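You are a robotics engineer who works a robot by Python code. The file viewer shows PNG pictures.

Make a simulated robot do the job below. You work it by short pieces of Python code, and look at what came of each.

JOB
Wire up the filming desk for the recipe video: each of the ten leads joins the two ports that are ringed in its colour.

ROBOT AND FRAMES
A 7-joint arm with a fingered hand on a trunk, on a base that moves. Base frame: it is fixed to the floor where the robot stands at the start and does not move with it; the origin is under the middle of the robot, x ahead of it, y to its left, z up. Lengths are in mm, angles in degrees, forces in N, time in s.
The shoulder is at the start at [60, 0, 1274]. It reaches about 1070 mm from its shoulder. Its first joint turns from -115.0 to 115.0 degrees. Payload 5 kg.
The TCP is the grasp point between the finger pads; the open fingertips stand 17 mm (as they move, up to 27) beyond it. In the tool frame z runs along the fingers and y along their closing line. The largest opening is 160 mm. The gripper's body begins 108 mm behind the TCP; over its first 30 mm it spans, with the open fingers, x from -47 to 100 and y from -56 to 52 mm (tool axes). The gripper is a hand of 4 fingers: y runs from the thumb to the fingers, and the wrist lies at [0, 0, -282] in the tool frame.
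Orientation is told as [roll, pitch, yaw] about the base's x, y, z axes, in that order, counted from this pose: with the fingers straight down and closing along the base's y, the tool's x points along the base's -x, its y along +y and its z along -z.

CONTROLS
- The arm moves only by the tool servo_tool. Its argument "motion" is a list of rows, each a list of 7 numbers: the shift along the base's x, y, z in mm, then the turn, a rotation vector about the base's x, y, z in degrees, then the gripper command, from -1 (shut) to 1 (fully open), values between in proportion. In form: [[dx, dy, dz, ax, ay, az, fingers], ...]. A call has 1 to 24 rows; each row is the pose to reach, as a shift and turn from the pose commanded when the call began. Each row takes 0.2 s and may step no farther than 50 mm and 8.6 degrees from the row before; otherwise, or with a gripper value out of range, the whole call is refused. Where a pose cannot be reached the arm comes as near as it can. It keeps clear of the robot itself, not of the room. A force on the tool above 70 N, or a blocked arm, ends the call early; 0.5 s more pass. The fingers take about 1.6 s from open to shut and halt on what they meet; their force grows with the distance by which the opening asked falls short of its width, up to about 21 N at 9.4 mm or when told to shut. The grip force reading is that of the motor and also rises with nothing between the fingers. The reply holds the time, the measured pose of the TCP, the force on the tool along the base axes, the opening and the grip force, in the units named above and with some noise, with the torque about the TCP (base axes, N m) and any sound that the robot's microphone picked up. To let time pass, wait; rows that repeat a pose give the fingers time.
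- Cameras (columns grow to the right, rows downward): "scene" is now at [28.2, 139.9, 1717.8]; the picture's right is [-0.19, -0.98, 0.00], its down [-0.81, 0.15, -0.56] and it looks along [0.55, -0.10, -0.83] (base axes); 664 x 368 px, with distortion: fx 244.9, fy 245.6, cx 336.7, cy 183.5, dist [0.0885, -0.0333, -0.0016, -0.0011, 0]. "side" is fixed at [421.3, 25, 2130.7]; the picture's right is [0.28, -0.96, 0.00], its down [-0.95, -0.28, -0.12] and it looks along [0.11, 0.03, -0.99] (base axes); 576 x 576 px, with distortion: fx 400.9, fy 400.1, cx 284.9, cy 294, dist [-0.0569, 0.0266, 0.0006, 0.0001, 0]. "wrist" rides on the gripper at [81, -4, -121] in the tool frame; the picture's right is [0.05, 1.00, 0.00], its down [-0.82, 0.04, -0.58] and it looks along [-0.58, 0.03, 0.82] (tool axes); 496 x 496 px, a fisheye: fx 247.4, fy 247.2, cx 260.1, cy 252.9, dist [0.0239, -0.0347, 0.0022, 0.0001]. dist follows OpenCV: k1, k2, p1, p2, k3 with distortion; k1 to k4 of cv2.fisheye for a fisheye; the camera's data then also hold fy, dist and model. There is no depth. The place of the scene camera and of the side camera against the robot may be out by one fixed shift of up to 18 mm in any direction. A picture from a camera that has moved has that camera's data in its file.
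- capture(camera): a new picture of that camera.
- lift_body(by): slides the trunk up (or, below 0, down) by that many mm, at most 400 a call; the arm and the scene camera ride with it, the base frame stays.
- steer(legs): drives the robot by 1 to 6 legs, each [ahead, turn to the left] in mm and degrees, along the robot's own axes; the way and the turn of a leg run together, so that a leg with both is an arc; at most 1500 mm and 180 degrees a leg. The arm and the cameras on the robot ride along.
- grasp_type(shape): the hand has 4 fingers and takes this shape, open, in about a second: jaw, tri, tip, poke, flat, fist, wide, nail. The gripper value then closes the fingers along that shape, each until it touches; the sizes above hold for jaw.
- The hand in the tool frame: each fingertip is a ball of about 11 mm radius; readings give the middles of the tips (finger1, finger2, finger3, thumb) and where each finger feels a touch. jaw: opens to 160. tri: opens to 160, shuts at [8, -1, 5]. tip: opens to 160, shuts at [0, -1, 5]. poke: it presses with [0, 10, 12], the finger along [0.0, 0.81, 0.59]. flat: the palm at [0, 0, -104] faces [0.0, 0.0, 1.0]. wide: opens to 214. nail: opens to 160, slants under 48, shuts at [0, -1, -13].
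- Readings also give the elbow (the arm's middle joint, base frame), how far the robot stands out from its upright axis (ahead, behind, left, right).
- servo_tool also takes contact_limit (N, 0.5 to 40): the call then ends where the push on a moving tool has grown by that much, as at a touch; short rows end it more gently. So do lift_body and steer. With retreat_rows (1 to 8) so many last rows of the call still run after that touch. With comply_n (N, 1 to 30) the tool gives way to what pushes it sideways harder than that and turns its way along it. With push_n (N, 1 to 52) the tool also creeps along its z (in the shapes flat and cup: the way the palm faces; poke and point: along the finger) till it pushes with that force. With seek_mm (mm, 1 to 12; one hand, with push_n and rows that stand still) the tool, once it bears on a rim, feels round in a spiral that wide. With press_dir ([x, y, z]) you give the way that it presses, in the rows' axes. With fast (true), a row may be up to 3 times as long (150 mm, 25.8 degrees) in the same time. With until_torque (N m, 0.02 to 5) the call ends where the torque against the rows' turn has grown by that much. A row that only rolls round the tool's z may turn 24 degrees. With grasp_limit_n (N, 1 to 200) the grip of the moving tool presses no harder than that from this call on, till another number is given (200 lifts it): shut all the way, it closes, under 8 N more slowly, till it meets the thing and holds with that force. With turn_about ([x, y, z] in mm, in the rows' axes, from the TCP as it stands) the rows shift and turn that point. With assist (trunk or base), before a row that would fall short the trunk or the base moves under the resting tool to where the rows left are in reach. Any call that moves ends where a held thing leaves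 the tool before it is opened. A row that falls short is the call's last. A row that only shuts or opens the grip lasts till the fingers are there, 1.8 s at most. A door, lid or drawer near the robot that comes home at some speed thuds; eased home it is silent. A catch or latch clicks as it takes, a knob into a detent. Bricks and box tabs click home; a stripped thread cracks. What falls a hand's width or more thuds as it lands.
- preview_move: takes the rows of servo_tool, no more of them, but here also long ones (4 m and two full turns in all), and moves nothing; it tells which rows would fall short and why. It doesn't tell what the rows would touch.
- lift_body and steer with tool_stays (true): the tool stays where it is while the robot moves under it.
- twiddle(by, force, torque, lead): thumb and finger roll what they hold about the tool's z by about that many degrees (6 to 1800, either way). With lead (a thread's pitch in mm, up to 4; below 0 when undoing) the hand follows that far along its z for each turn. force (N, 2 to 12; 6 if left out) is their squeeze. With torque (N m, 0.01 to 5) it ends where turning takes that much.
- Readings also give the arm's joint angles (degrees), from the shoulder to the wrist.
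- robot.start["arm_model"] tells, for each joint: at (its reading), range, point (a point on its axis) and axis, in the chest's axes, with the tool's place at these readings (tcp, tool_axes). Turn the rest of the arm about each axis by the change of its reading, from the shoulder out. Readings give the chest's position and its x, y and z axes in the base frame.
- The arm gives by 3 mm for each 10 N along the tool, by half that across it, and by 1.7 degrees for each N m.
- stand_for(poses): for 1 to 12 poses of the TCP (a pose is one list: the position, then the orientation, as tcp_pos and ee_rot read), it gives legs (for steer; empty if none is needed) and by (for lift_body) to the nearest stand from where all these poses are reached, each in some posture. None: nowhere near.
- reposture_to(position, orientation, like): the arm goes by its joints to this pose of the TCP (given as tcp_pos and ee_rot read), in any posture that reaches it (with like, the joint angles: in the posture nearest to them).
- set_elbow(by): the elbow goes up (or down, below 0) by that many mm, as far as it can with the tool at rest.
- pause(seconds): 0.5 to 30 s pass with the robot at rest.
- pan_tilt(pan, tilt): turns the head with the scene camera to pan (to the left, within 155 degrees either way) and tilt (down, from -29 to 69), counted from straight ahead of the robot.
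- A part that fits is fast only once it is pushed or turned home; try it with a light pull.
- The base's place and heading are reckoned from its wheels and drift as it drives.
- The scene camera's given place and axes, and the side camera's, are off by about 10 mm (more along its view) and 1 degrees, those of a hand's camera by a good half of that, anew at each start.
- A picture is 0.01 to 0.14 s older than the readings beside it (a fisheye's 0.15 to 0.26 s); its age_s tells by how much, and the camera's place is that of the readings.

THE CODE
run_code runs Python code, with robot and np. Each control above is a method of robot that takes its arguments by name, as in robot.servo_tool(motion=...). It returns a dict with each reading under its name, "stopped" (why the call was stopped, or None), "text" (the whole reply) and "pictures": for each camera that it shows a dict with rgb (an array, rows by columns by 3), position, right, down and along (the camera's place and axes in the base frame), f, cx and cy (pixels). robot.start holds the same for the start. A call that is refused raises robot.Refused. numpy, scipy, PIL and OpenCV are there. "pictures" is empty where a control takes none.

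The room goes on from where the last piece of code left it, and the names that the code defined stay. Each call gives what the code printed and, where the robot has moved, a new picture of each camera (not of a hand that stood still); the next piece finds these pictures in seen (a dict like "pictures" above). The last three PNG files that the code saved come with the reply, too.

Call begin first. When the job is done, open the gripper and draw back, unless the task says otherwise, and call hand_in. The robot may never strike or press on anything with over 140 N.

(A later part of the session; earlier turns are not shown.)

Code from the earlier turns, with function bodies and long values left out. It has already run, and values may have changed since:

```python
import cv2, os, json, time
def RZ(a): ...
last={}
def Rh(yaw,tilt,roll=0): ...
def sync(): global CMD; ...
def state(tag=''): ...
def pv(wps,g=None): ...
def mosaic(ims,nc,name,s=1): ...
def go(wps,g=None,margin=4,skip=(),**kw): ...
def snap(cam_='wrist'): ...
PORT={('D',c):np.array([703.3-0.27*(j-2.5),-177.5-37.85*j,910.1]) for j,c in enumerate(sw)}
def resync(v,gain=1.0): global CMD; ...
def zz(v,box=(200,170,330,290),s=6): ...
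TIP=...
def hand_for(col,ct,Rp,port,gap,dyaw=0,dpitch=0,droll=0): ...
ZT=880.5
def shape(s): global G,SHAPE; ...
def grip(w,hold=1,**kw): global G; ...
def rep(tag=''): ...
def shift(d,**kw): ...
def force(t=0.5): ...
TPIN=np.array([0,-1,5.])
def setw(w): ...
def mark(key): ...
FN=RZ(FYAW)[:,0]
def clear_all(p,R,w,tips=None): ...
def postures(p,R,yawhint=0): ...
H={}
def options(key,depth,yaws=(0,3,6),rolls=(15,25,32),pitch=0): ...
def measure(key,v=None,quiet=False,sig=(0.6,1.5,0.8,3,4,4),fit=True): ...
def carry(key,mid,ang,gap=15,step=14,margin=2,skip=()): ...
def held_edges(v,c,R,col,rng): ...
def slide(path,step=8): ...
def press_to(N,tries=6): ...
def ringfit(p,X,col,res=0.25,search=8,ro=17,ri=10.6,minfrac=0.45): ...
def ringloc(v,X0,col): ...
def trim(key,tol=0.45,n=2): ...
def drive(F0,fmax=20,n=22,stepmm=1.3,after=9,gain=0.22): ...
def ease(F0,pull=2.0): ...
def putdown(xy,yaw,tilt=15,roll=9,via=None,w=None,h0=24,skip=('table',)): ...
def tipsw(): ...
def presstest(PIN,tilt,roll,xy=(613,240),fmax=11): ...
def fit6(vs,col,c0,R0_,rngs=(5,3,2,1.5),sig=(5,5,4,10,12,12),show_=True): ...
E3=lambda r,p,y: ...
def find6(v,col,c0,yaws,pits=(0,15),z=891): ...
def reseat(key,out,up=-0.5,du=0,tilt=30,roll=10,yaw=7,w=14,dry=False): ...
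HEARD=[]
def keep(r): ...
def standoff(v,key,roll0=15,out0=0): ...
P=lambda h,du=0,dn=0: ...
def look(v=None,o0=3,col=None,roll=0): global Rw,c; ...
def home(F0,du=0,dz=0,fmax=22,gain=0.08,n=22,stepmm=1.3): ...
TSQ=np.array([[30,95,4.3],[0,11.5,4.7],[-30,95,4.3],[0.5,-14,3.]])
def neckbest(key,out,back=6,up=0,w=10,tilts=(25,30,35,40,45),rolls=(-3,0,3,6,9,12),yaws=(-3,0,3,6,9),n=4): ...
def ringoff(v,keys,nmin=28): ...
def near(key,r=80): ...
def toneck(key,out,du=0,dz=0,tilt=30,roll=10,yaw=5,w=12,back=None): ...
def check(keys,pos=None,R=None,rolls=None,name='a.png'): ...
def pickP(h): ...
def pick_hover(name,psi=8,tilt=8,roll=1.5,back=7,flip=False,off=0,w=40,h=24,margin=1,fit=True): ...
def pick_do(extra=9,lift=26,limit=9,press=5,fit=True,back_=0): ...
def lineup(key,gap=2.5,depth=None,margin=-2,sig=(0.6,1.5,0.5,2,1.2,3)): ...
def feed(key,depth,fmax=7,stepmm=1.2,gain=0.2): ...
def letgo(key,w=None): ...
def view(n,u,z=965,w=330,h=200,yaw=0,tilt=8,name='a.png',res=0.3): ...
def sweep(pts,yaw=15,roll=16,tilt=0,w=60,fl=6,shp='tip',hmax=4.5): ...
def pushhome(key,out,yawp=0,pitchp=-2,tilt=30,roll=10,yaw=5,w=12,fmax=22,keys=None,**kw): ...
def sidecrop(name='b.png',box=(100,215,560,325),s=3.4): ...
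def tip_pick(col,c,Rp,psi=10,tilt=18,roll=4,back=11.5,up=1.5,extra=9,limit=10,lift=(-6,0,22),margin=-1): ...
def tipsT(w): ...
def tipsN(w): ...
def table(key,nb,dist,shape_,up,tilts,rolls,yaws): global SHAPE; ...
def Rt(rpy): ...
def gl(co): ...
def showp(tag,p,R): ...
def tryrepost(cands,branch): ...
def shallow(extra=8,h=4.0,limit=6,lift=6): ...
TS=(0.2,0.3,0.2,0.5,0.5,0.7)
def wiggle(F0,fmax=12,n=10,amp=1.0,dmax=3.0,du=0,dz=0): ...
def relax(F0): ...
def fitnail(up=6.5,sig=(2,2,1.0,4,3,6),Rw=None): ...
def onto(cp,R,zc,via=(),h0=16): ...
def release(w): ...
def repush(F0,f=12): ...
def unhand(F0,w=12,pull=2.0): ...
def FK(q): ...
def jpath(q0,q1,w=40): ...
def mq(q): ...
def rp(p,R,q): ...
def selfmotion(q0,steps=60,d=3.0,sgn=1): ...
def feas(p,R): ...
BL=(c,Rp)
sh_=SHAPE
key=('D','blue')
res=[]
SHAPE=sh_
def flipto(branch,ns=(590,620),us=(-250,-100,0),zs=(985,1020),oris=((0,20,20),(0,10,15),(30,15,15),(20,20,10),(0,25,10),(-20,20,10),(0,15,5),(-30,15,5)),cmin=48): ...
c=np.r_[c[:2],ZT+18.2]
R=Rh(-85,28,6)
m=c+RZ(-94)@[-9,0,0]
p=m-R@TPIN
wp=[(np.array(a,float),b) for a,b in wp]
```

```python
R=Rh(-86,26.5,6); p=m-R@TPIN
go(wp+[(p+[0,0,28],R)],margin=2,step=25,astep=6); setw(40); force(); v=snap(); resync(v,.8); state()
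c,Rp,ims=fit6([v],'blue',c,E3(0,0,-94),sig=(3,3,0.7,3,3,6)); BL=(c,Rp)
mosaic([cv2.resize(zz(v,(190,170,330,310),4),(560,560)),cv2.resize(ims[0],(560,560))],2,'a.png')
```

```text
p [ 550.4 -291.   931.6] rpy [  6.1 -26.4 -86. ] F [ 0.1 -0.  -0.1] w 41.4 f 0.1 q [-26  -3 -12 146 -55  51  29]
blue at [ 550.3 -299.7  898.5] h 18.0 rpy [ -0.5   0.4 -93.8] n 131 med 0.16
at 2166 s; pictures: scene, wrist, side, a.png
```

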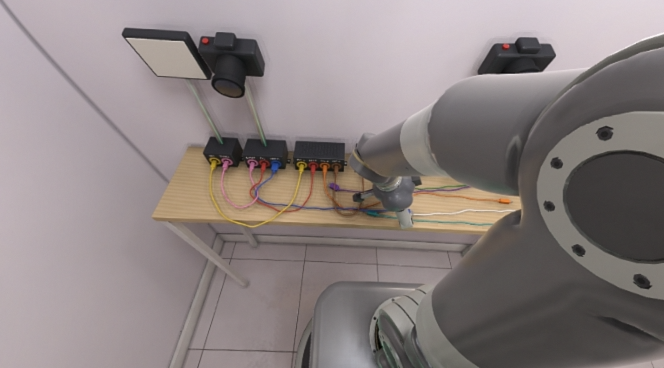

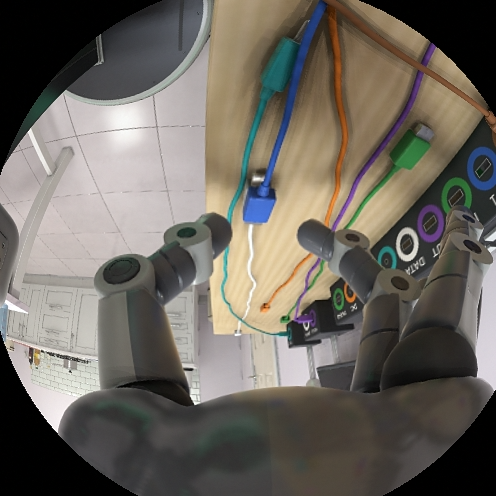

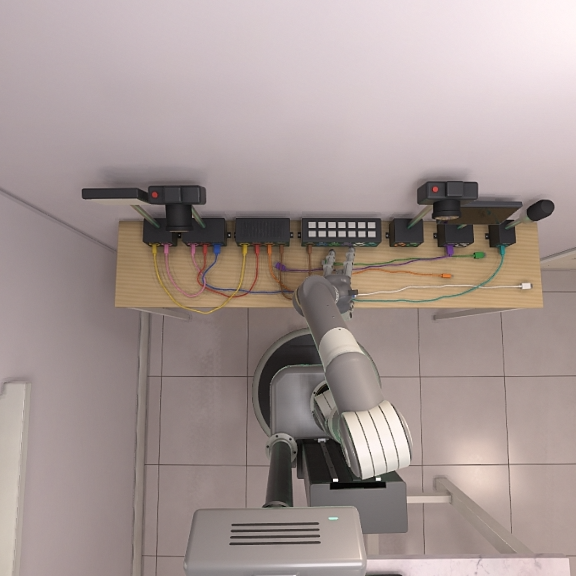

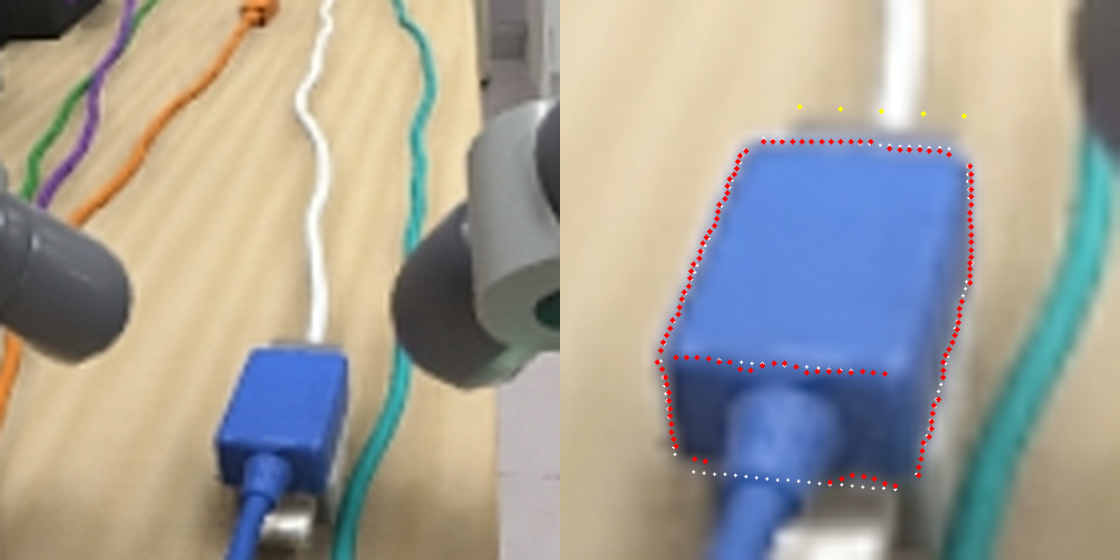

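```python
ims=tip_pick('blue',c,E3(0,0,-93.8),psi=8,tilt=26.5,roll=6,back=9,up=0.6,extra=8,limit=10,lift=(0,0,22)); rep()
mosaic(ims,len(ims),'a.png',0.75)
```

```text
pinch height 18.6 {('th', 'table'): 5.0, ('f2', 'table'): 9.9}
at [-8.6 -0.7  0.7] None
shut p [ 552.2 -287.6  904.5] rpy [  6.2 -26.3 -85.7] F [1.  0.  2.1] w 15.8 f 9.9 q [-26   2 -12 147 -57  46  35]
   tips [[29.9, 102.1, 0.2], [0.5, 17.8, 5.7], [-30.9, 99.7, 3.3], [0.3, -20.3, 4.7]]
   f1 at [34.0, 100.9, 8.8] rel [ 4.1 -1.2  8.6] world [ 650.8 -248.6  891.4]
   f2 at [1.0, 10.6, 5.0] rel [ 0.5 -7.2 -0.7] world [ 563.3 -287.6  900.6]
   th at [-0.3, -10.1, 5.3] rel [-0.6 10.2  0.6] world [ 543.  -291.4  898.9]
lifted p [ 551.2 -289.6  927. ] rpy [  5.7 -26.4 -85.6] F [-0.4  0.1 -0. ] w 15.9 f 10.0 q [-26  -2 -12 145 -55  50  29]
blue held: d [ 0.5  1.1  0.2 -1.5  0.2  1.9] n 76 1 med 0.08 rpy [ -2.   -0.1 -91.9] pinch [-9.6 -1.1  0.4]
skew 9.0
 p [ 551.2 -289.6  927. ] rpy [  5.7 -26.4 -85.6] F [-0.4  0.1 -0. ] w 15.9 f 10.0 q [-26  -2 -12 145 -55  50  29]
   tips [[29.5, 93.6, 5.0], [0.5, 17.8, 5.7], [-29.2, 96.0, 4.7], [0.3, -20.3, 4.7]]
   f2 at [0.7, 10.0, 3.9] rel [ 0.2 -7.8 -1.8] world [ 561.5 -289.5  924.1]
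   th at [-0.8, -10.8, 4.9] rel [-1.1  9.5  0.2] world [ 541.2 -293.8  922. ]
at 2176 s; pictures: scene, wrist, side, a.png
```

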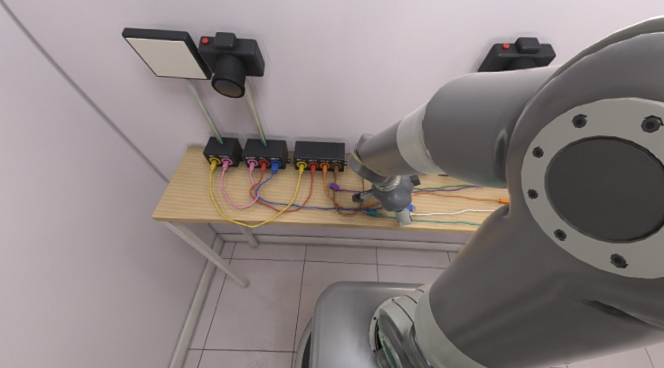

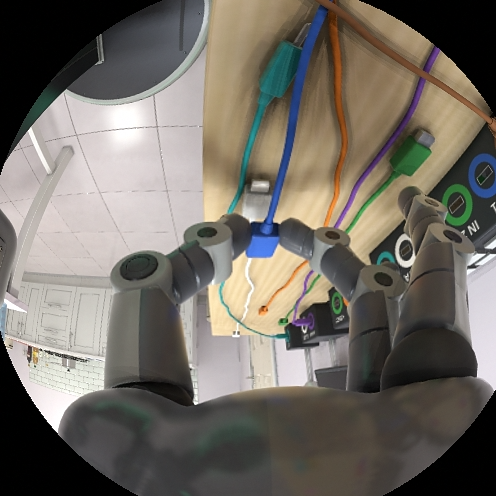

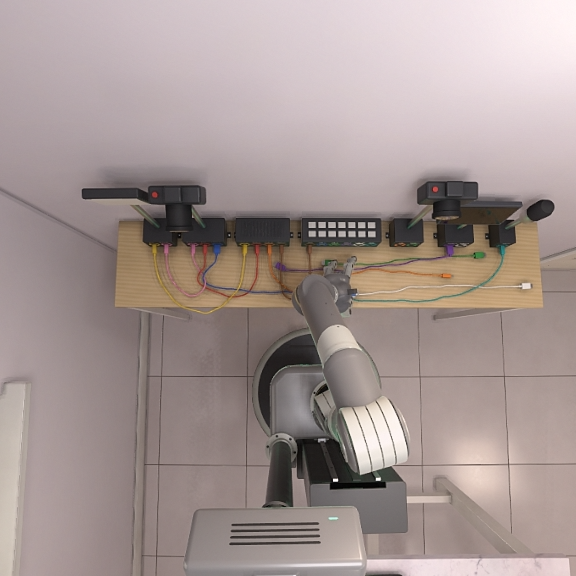

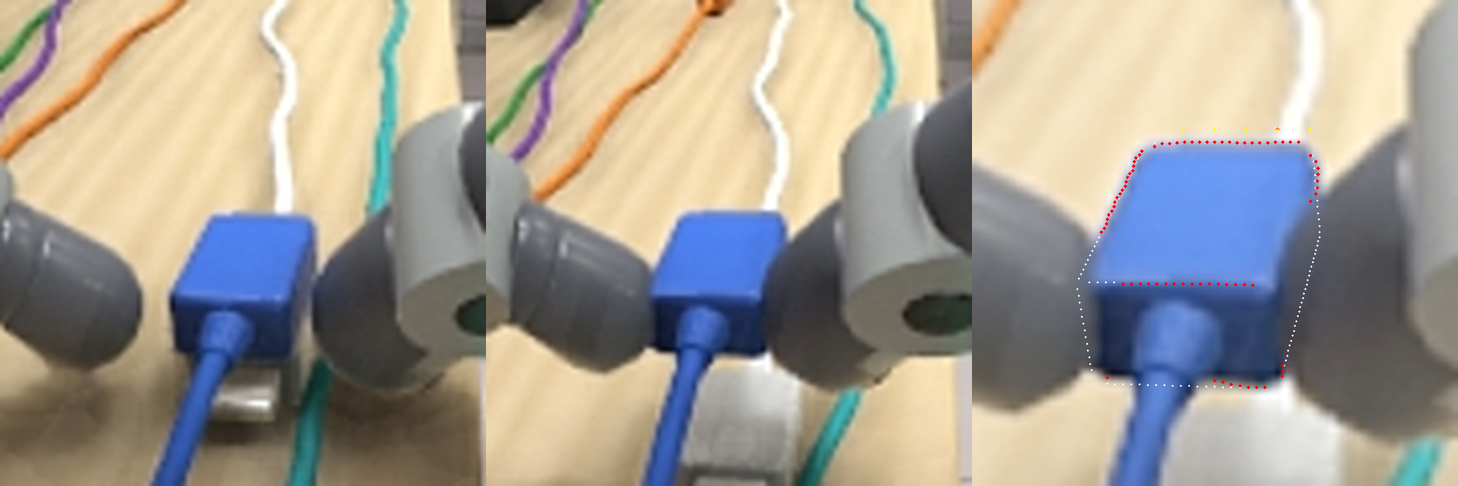

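```python
key=('D','blue')
for depth in (4,9):
    print('depth',depth); options(key,depth,yaws=(3,6),rolls=(0,2),pitch=-3)
ang=dict(dyaw=5,dpitch=-2.5,droll=1)
p,R=hand_for('blue',H['ct'],H['Rp'],PORT[key],8,**ang)
mid=[(np.array(a,float),b) for a,b in (((555,-283,942),Rh(-80,17,6)),((585,-262,946),Rh(-45,11,6)),((625,-235,946),Rh(-5,16,7)))]+[(p+[-14,0,18],R)]
print(pv(mid+[(p+[-10,0,8],R),(p,R)]), feas(p,R))
```

```text
depth 4
roll 0 yaw 3 [  8. -30.   8.] {('f2', 'rDbrown'): 3.5, ('f2', 'pDbrown'): 4.3, ('th', 'D'): 11.8}
roll 0 yaw 6 [  8. -30.  11.] {('f2', 'rDbrown'): 5.8, ('f2', 'pDbrown'): 6.6, ('th', 'D'): 10.6}
roll 2 yaw 3 [ 10. -30.   7.] {('f2', 'rDbrown'): 4.2, ('f2', 'pDbrown'): 4.7, ('th', 'D'): 11.8}
roll 2 yaw 6 [ 10. -30.  10.] {('f2', 'rDbrown'): 6.5, ('f2', 'pDbrown'): 7.0, ('th', 'D'): 10.6}
depth 9
roll 0 yaw 3 [  8. -30.   8.] {('f2', 'pDbrown'): 1.1, ('f2', 'rDbrown'): 3.0, ('th', 'D'): 6.8, ('f3', 'C'): 10.5}
roll 0 yaw 6 [  8. -30.  11.] {('f2', 'pDbrown'): 3.5, ('f2', 'rDbrown'): 4.8, ('th', 'D'): 5.6}
roll 2 yaw 3 [ 10. -30.   7.] {('f2', 'pDbrown'): 1.7, ('f2', 'rDbrown'): 3.8, ('th', 'D'): 6.8, ('f3', 'C'): 11.0}
roll 2 yaw 6 [ 10. -30.  10.] {('f2', 'pDbrown'): 4.1, ('th', 'D'): 5.6, ('f2', 'rDbrown'): 5.8}
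(18, 'every row is in reach') {1: np.float64(-5.444647012577946), -1: np.float64(2.7631806196164916)}
at 2176 s; pictures: scene, wrist, side
```

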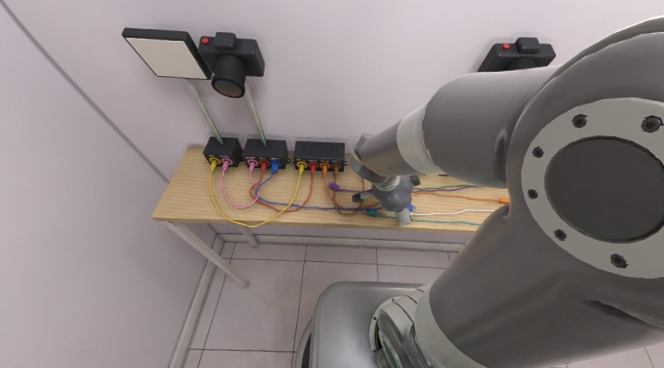

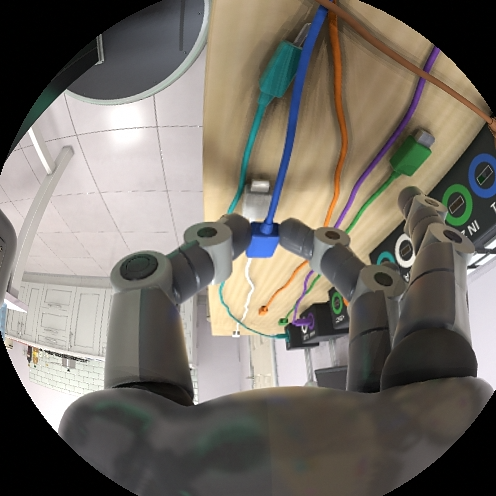

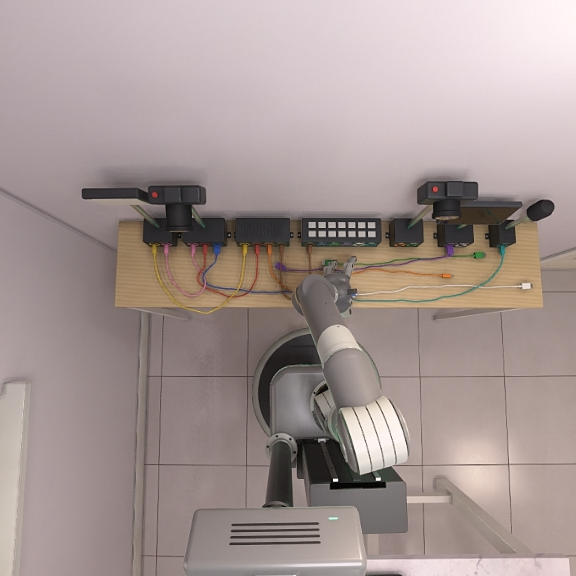

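```python
ang=dict(dyaw=3.5,dpitch=-1.5,droll=0.5)
p,R=hand_for('blue',H['ct'],H['Rp'],PORT[key],8,**ang); showp('pre',p,R)
mid[-1]=(p+[-14,0,18],R)
im=carry(key,mid,ang,gap=8,step=12,margin=1); rep()
mosaic([im,cv2.resize(zz(H['v'],(190,180,330,320),4),(648,648))],2,'a.png',0.8)
```

```text
pre
    -50 1 -6 [-41, 5, -50, 144, 64, 24, -178]
    -50 -1 23 [-41, 5, -50, 144, -104, -24, 14]
    -25 1 -2 [-17, 4, -25, 144, 61, 21, -174]
    -25 -1 22 [-17, 4, -25, 144, -108, -21, 16]
    0 1 0 [8, 3, 0, 144, 59, 20, -172]
    0 -1 21 [8, 3, 0, 144, -111, -20, 18]
    25 1 3 [32, 4, 25, 144, 57, 18, -169]
    25 -1 22 [32, 4, 25, 144, -114, -18, 20]
    50 1 8 [57, 5, 50, 144, 52, 16, -164]
    50 -1 23 [56, 5, 50, 144, -120, -16, 24]
pre p [ 661.1 -217.7  913. ] rpy [  8.4 -27.8   8.3] F [ 0.2 -1.1 -0.2] w 15.9 f 10.0 q [  65    7   59  144   46   14 -158]
blue held: d [0.1 0.2 0.2 0.1 0.2 1.5] n 77 0 med 0.27 rpy [ 0.6 -1.1  4.7] pinch [-9.6 -1.3  0.1]
ring [ 704.  -215.4  910.7] Xr [ 703.7 -215.5  910.8] n 41
tip-port [-7.9  1.7 -2. ]
 p [ 661.3 -217.7  913.2] rpy [  8.4 -27.9   8.3] F [ 0.4 -0.1 -0.1] w 15.9 f 9.6 q [  65    7   59  144   46   14 -158]
   tips [[29.5, 93.6, 5.0], [0.5, 17.8, 5.7], [-29.2, 96.0, 4.7], [0.3, -20.3, 4.7]]
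   f2 at [0.5, 10.6, 4.6] rel [ 0.  -7.2 -1.1] world [ 660.7 -206.6  910.3]
   th at [-1.0, -10.0, 5.4] rel [-1.3 10.3  0.7] world [ 666.7 -226.2  907.7]
at 2189 s; pictures: scene, wrist, side, a.png
```

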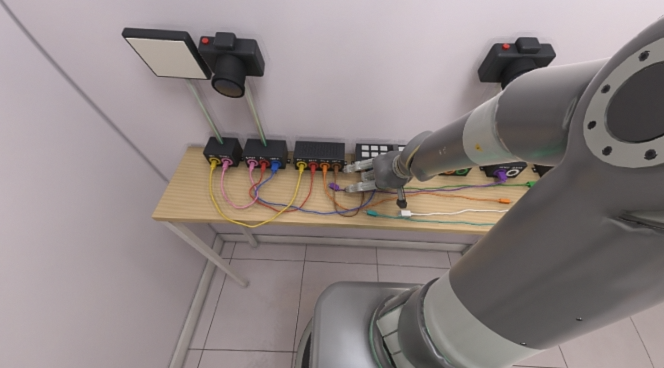

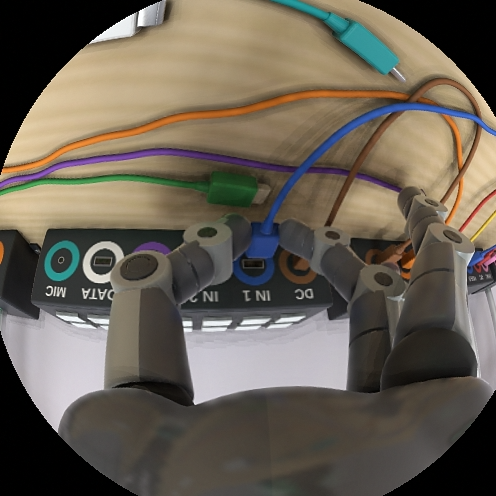

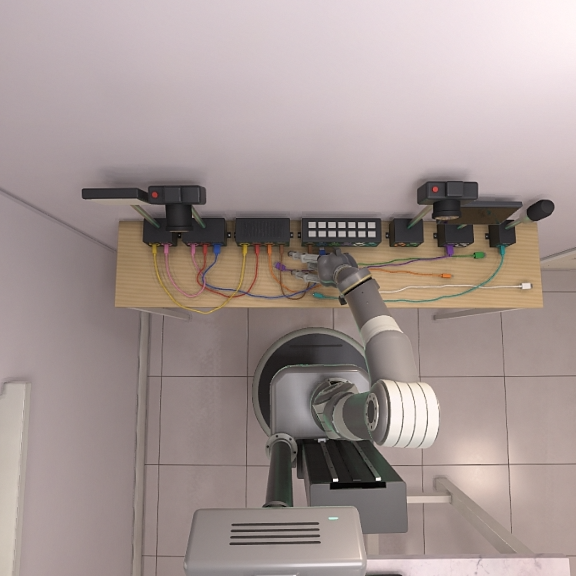

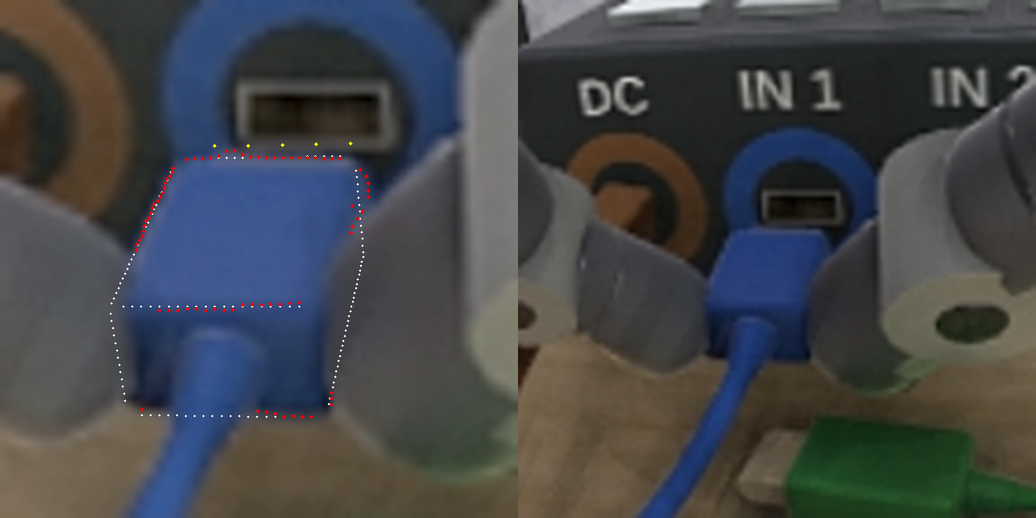

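```python
print(TS)
ims=lineup(key,sig=(0.4,0.6,0.4,1,0.7,1.0)); state()
mosaic([ims[1],cv2.resize(zz(H['v'],(215,205,305,295),7),(648,648))],2,'a.png',0.9)
```

```text
(0.2, 0.3, 0.2, 0.5, 0.5, 0.7)
blue held: d [-0.   0.  -0.   0.1 -0.1  0. ] n 77 0 med 0.23 rpy [ 0.7 -1.2  4.7] pinch [-9.6 -1.3  0.2]
ring [ 704.  -215.3  910.7] Xr [ 703.7 -215.4  910.8] n 41
tip-port [-7.9  1.7 -2. ]
at depth 9 [  8. -28.   7.] {('f2', 'pDbrown'): 1.7, ('f2', 'rDbrown'): 4.2, ('th', 'D'): 7.3, ('f3', 'C'): 8.8}
blue held: d [ 0.  -0.1  0.  -0.1  0.  -0.2] n 70 0 med 0.28 rpy [ 0.5 -1.6  3. ] pinch [-8.9 -1.4  0.3]
ring [ 704.  -215.7  909.7] Xr [ 703.9 -215.7  909.8] n 35
tip-port [-2.8  0.5  1.4]
blue held: d [ 0.   0.1 -0.  -0.1 -0.1  0. ] n 68 0 med 0.23 rpy [ 0.5 -1.7  3. ] pinch [-8.9 -1.5  0.3]
ring [ 704.  -215.5  911. ] Xr [ 704.6 -215.3  910.8] n 39
tip-port [-1.9  0.7 -1.2]
 p [ 667.9 -218.7  914.1] rpy [  8.5 -28.4   6.9] F [ 0.2  0.1 -0.5] w 15.9 f 9.9 q [  64    7   59  143   47   12 -156]
at 2191 s; pictures: scene, wrist, side, a.png
```

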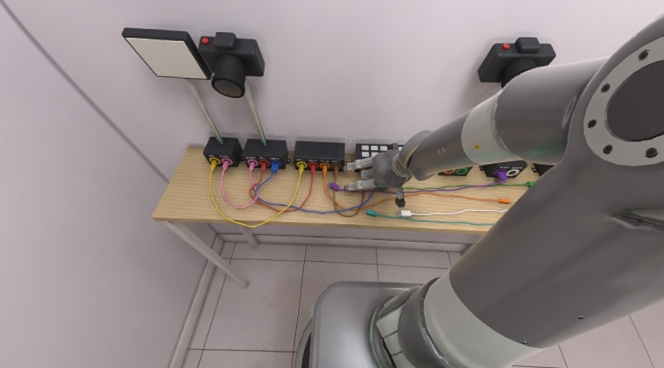

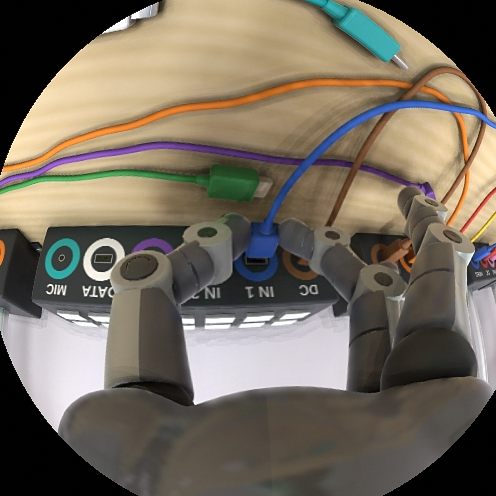

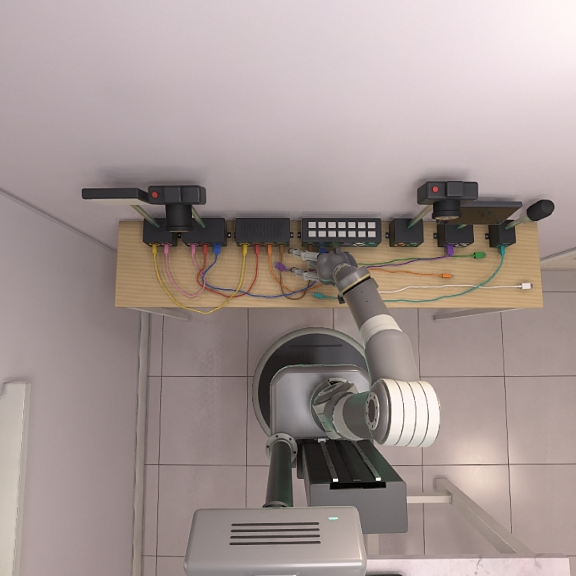

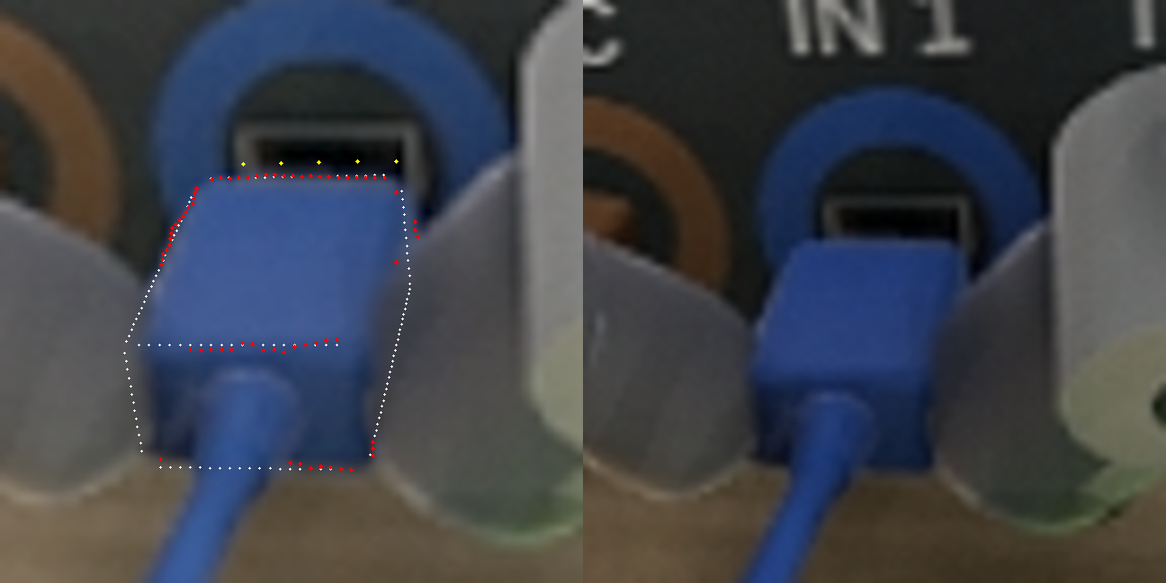

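```python
def settle(key,aim=(0,0.2),n=2,tol=0.35,sig=(0.2,0.3,0.2,0.5,0.5,0.7)):
    for k in range(n+1):
        force(); v,X,e,im=measure(key,sig=sig,quiet=True); print('tip-port',e.round(1),X.round(1))
        d=e[1:]-np.array(aim)
        if np.hypot(*d)<tol or k==n: break
        shift([0,-d[0]*.9,-d[1]*.9])
    H['e']=e; return im
im0=settle(key,aim=(0.4,0.1))
im=feed(key,5.5,fmax=7); rep()
mosaic([im0,im,cv2.resize(zz(H['v'],(215,205,305,295),7),(648,648))],3,'a.png',0.7)
```

```text
tip-port [-1.9  0.8 -1.1] [ 704.2 -215.5  910.9]
tip-port [-2.5 -0.3  0.6] [ 703.9 -214.7  909.3]
tip-port [-2.6 -0.4  0.6] [ 704.1 -214.6  909.3]
-1.6:(-0.4,0.4,-0.0) -0.2:(0.1,-0.0,0.4) 0.2:(-1.6,0.3,0.5) 1.2:(-2.1,0.0,-0.2) 1.3:(-4.6,-0.0,0.5) 2.0:(-5.7,-0.5,0.6) 2.2:(-8.0,0.2,0.4)
blue held: d [-0.5  0.1 -0.6  1.7  0.4  1. ] n 72 0 med 0.39 rpy [ 2.1 -1.2  4.1] pinch [-8.4 -1.6  0.8]
ring [ 704.  -214.7  910.5] Xr [ 706.5 -214.   909.2] n 37
tip-port [ 2.4  0.5 -0.2]
 p [ 673.5 -218.6  914.6] rpy [  8.5 -28.3   7. ] F [-7.6  0.2  0. ] w 15.9 f 10.4 q [  60    8   56  142   43   13 -152]
   tips [[29.5, 93.6, 5.0], [-1.0, 17.2, 6.0], [-30.2, 95.2, 4.5], [0.3, -20.3, 4.7]]
   f2 at [1.2, 10.2, 4.9] rel [ 2.2 -7.  -1.1] world [ 672.7 -207.8  911.1]
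   th at [-0.9, -10.0, 5.3] rel [-1.2 10.3  0.6] world [ 678.5 -227.1  909.1]
at 2203 s; pictures: scene, wrist, side, a.png
```

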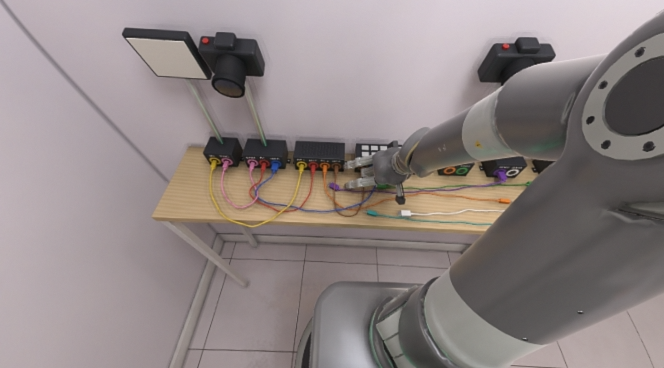

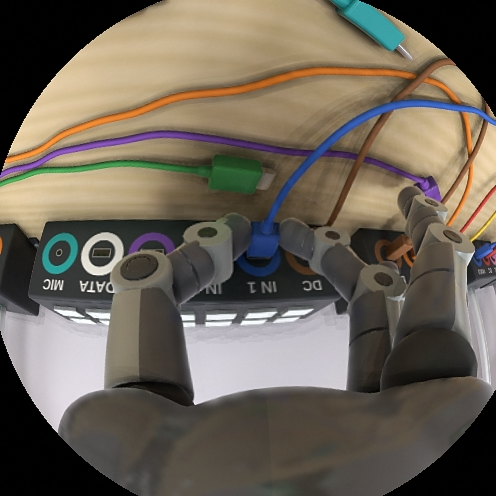

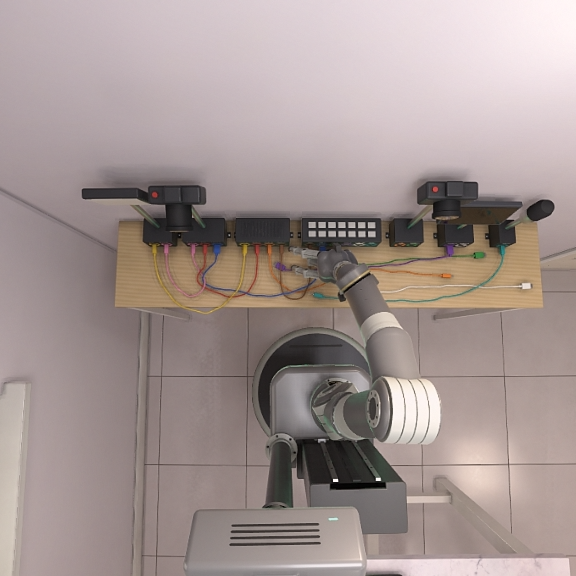

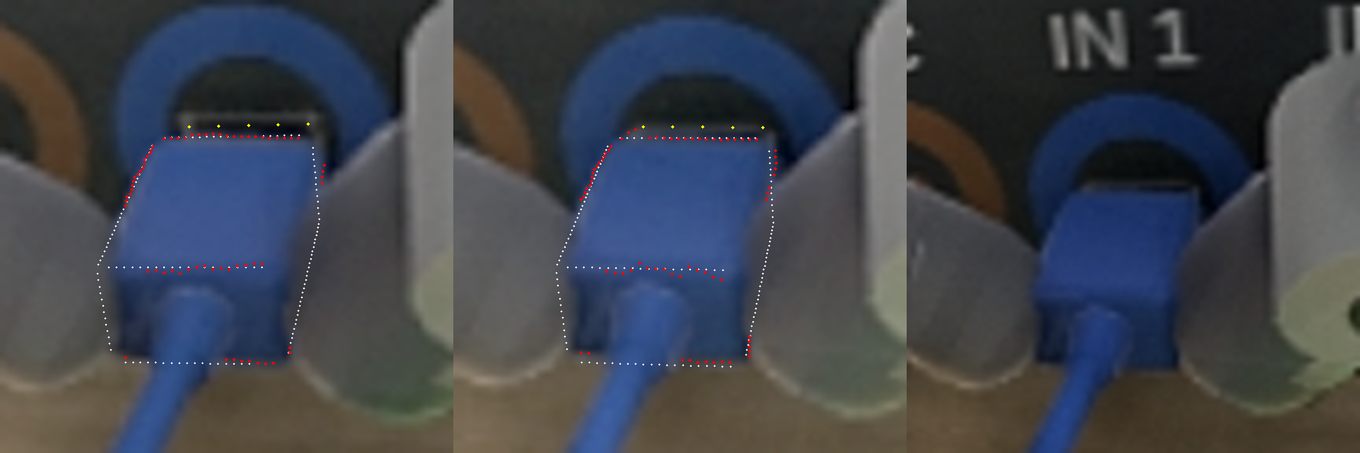

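```python
F0=H['F0']; grip(0,hold=2,grasp_limit_n=17); print((force()-F0).round(1))
adv=wiggle(F0,fmax=12,n=8,amp=0.7,dmax=4.0)
v,X,e,im=measure(key,sig=(1,0.6,0.6,1.5,1.5,2)); rep()
mosaic([im,cv2.resize(zz(v,(215,205,305,295),7),(648,648))],2,'a.png',0.8)
```

```text
[-7.3 -0.1  0.3]
1.5:(-8.3,-0.5,0.0) 1.9:(-9.5,-0.9,-0.1) 2.2:(-10.1,-0.0,0.9) 2.3:(-11.5,-2.4,1.1) 2.9:(-12.7,-2.2,0.9) 3.4:(-12.8,-1.9,-0.1) 4.2:(-13.2,-0.9,0.0)
blue held: d [-0.3  0.2  0.   0.1 -0.2  0.5] n 64 0 med 0.28 rpy [ 2.4 -1.3  4.5] pinch [-9.5 -1.2  2.2]
ring [ 704.  -215.1  909.6] Xr [ 702.5 -215.5  910.4] n 30
tip-port [ 7.4  1.1 -0.2]
 p [ 677.6 -219.1  914.7] rpy [  8.4 -28.2   6.9] F [-10.9  -0.7   0.2] w 15.9 f 16.6 q [  58    8   53  141   41   13 -150]
   tips [[29.9, 94.8, 3.9], [0.4, 17.5, 4.4], [-30.3, 95.1, 4.1], [0.2, -18.7, 2.7]]
   f2 at [0.0, 9.9, 4.1] rel [-0.4 -7.6 -0.3] world [ 677.6 -208.7  912.4]
   th at [-0.2, -9.3, 4.9] rel [-0.4  9.4  2.2] world [ 681.7 -227.2  909.3]
at 2217 s; pictures: scene, wrist, side, a.png
```

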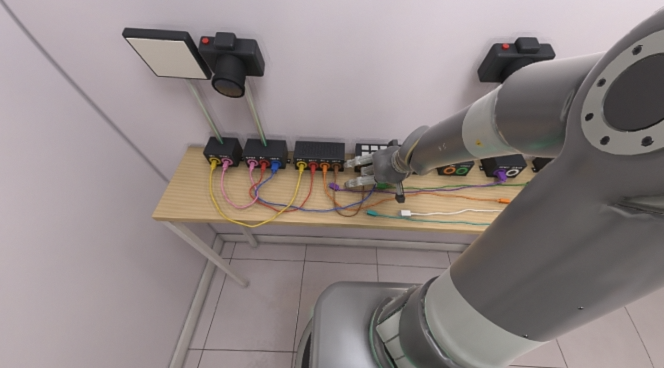

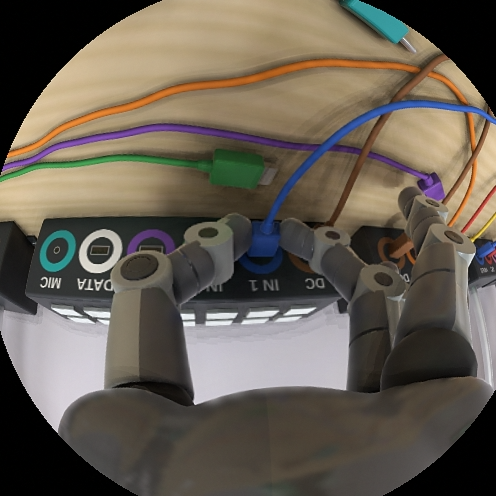

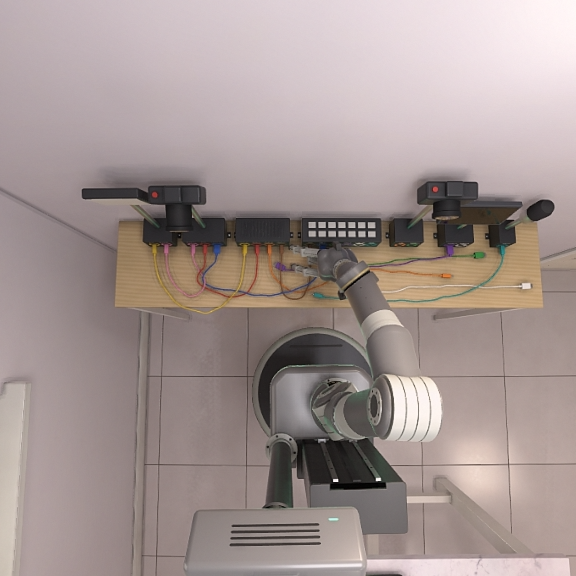

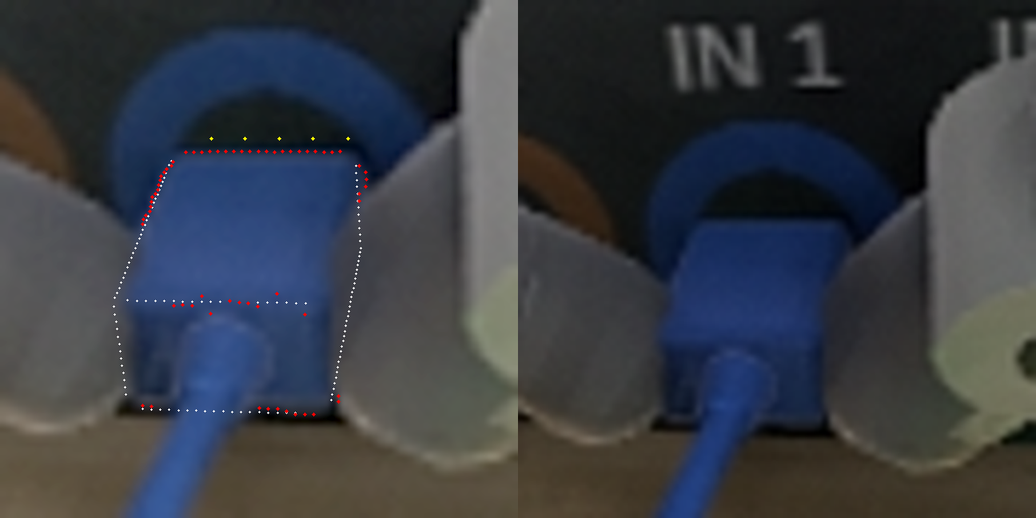

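```python
grip(0,hold=2,grasp_limit_n=200); print((force()-F0).round(1))
ok=home(F0,du=0.4,dz=0,fmax=23,gain=0.06); rep(); print(ok,HEARD[-2:])
v=snap(); mosaic([cv2.resize(zz(v,(205,195,325,315),5),(648,648))],1,'a.png')
```

```text
[-10.5  -1.2   0.5]
   >> heard: snap
heard: snap
1.3:(-12.5,-1.1,1.0) 2.7:(-11.8,-2.4,0.7)* 2.9:(-13.5,-1.6,1.0) 3.0:(-15.7,-2.4,1.2)
 p [ 680.6 -218.4  914.4] rpy [  8.4 -28.1   6.6] F [-15.4  -2.2   0.9] w 15.9 f 20.7 q [  56    9   52  141   39   12 -148]
   tips [[29.9, 94.8, 3.9], [0.4, 17.5, 4.4], [-29.5, 93.5, 3.2], [0.2, -18.7, 2.7]]
   f2 at [0.8, 10.5, 4.3] rel [ 0.4 -7.  -0.1] world [ 679.9 -207.4  911.6]
   th at [-2.0, -9.2, 4.7] rel [-2.2  9.5  2. ] world [ 686.1 -226.3  910.1]
True [(None, 'heard: snap'), (None, 'heard: snap')]
at 2223 s; pictures: scene, wrist, side, a.png
```

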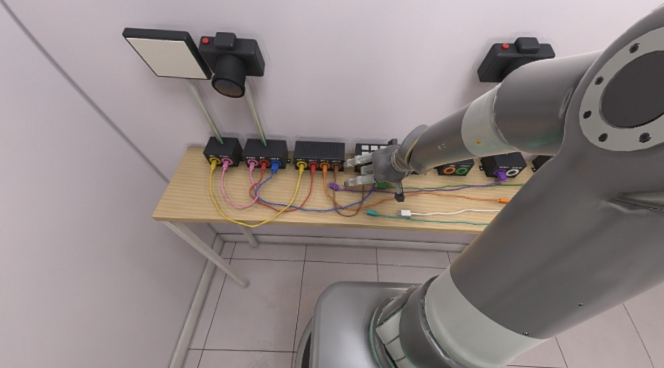

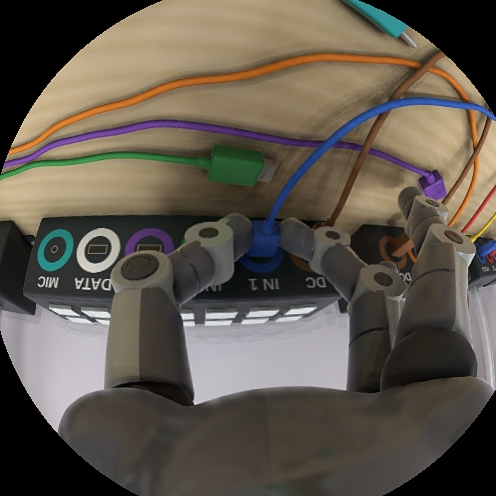

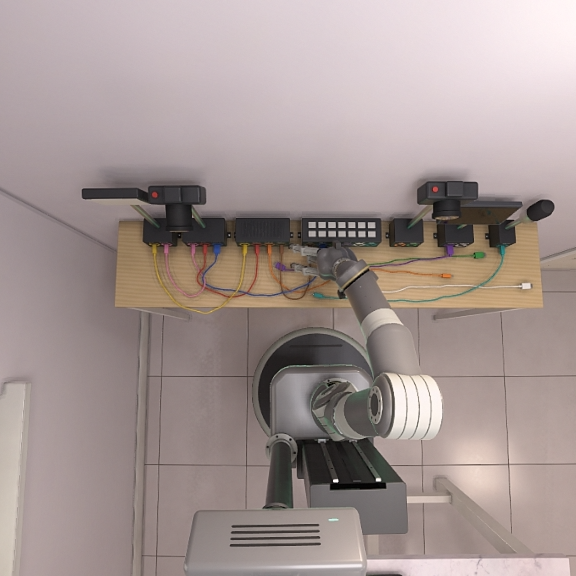

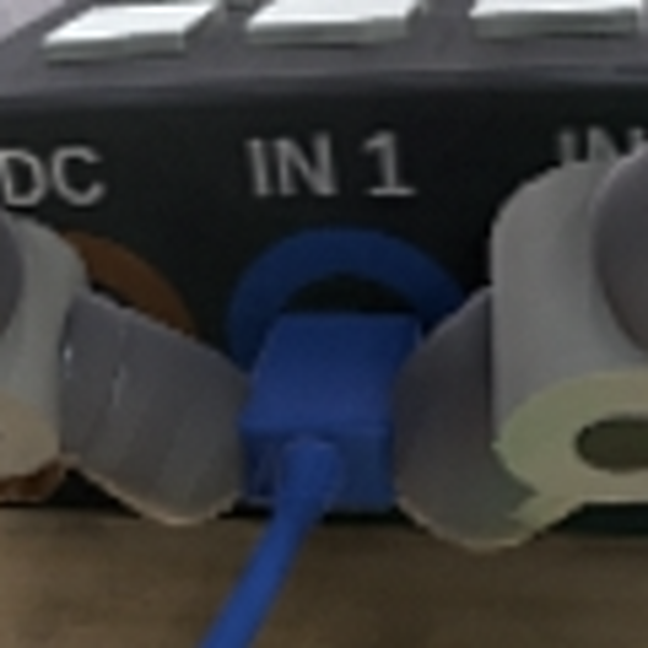

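```python
def unflat(F0,w=20.5):
    ease(F0,pull=2.0); repush(F0); grip(w,hold=1); rep('open'); print('F',(force()-F0).round(1))
    shift([-4,-0.3,3],step=2); shift([-5,0,7],step=3); shift([-6,0,20],step=8); v=snap(); resync(v,.8)
unflat(F0); mark(key)
v=check([('D','brown'),('D','blue')],pos=[648,-200,960],R=Rh(0,18,3)); state()
```

```text
pull -0.0:-4.1 -0.2:-0.7 -0.6:1.9 -1.0:4.2
repush [-13.5  -1.3  -0.2]
relaxed [-0.9  0.3  0. ]
open p [ 678.8 -218.5  914.3] rpy [  8.3 -28.5   6.8] F [-0.8 -0.3  0.4] w 19.2 f 0.1 q [  59    8   54  142   41   12 -150]
   tips [[29.9, 94.8, 3.9], [0.4, 20.8, 6.3], [-29.5, 93.5, 3.2], [0.3, -20.5, 4.3]]
   f2 at [0.4, 22.4, 5.6] rel [ 0.   1.6 -0.7] world [ 676.8 -195.6  912.1]
F [-0.3 -0.2  0.5]
('D', 'brown') ring [ 704.3 -177.5  910.8] [ 704.3 -177.5  910.8] 58  brown stands off 1.2 roll,pitch,yaw [14.2 -0.8 -0.6] dy,dz [0.1 0.1] n 106
('D', 'blue') ring [ 704.  -215.4  910.8] [ 702.5 -215.4  912.1] 44  blue stands off 1.1 roll,pitch,yaw [-0.5  0.7  1.9] dy,dz [-0.1  0.1] n 131
 p [ 649.6 -201.8  960.1] rpy [  2.9 -18.1   0.3] F [-0.1  0.2 -0.1] w 115.1 f 0.1 q [  75  -11   74  137   18   35 -119]
at 2249 s; pictures: scene, wrist, side, a.png
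```

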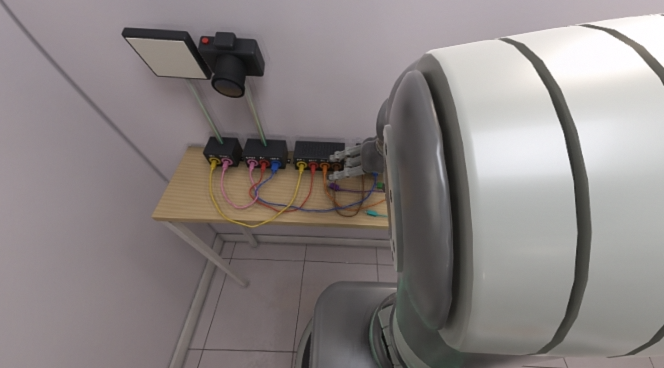

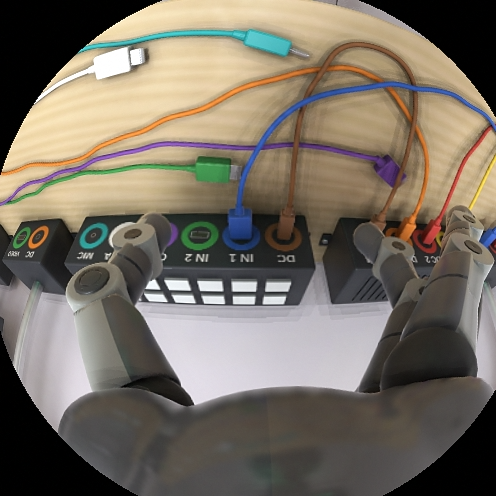

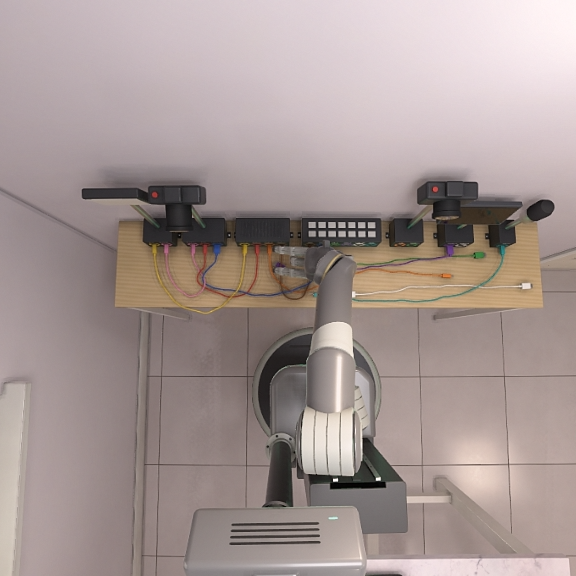

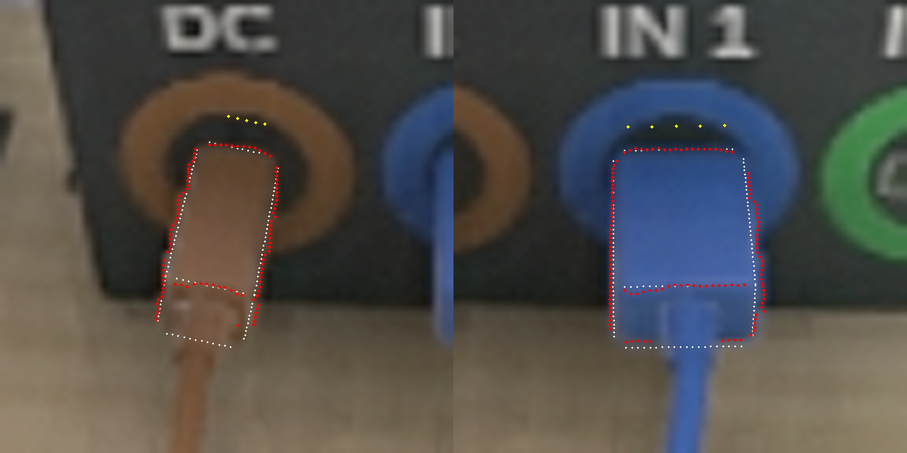

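```python
setw(40); go([((615,-130,990),Rh(0,17,5))],margin=5); state()
ok=flipto(-1)
if ok: v=view(600,-290,z=970,w=400,h=210,yaw=25,tilt=8); state()
```

```text
p [ 614.2 -129.9  989.9] rpy [  5.1 -17.   -0.2] F [-0.5 -0.1 -0.9] w 41.9 f 0.1 q [  50  -18   58  137   18   44 -113]
0 candidates
at 2252 s; pictures: scene, wrist, side
```

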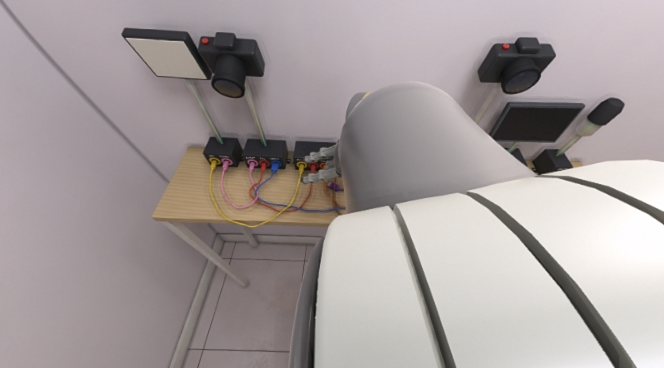

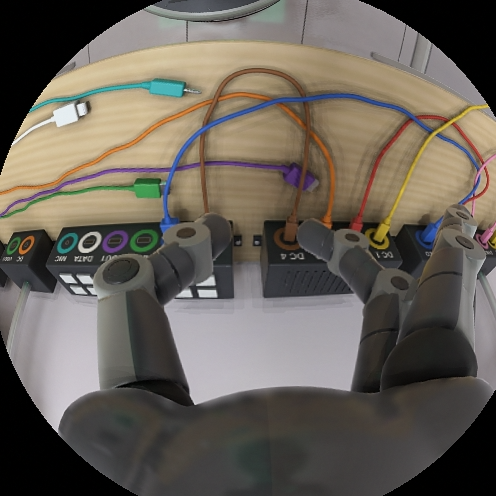

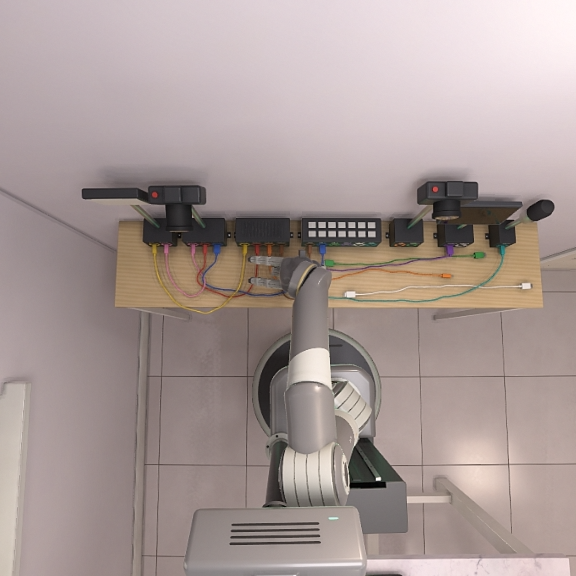

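```python
r=keep(robot.set_elbow(by=80)); sync(); state()
go([((605,-100,995),Rh(0,20,20))],margin=10); state()
if abs(last['joint angles'][2])>30:
    r=keep(robot.set_elbow(by=80)); sync(); state()
ok=flipto(-1)
if ok: v=view(600,-290,z=970,w=400,h=210,yaw=25,tilt=8); state()
```

```text
p [ 614.2 -130.2  989.8] rpy [  5.1 -16.9  -0.3] F [-0.4 -0.6 -0.3] w 41.9 f 0.1 q [  41  -14   51  137   11   42 -106]
 p [603.7 -98.5 994.6] rpy [ 19.7 -20.2   0. ] F [-0.5 -0.6  1.4] w 42.0 f 0.0 q [  28  -14   34  142   36   41 -133]
 p [604.8 -99.4 995.1] rpy [ 19.7 -20.2   0. ] F [ 0.6 -0.3 -0.2] w 42.0 f 0.0 q [  28  -14   34  142   36   41 -133]
2 candidates
repost p [619.1  -1.2 985.2] rpy [ 20.  -20.1  -0.4] F [ 0.3 -0.1  0.2] w 41.9 f 0.1 q [ -23   -3    2  136 -148  -26   98]
ok (138, 0, (49.4, 'f2', 'D'), array([620.,   0., 985.]), (0, 20, 20))
 p [ 600.5 -285.4  970.1] rpy [ 0.3 -7.9 25.3] F [-0.2 -0.2 -0.5] w 129.3 f 0.1 q [  -5   -4  -16  134 -161  -50   64]
at 2267 s; pictures: scene, wrist, side, a.png
```

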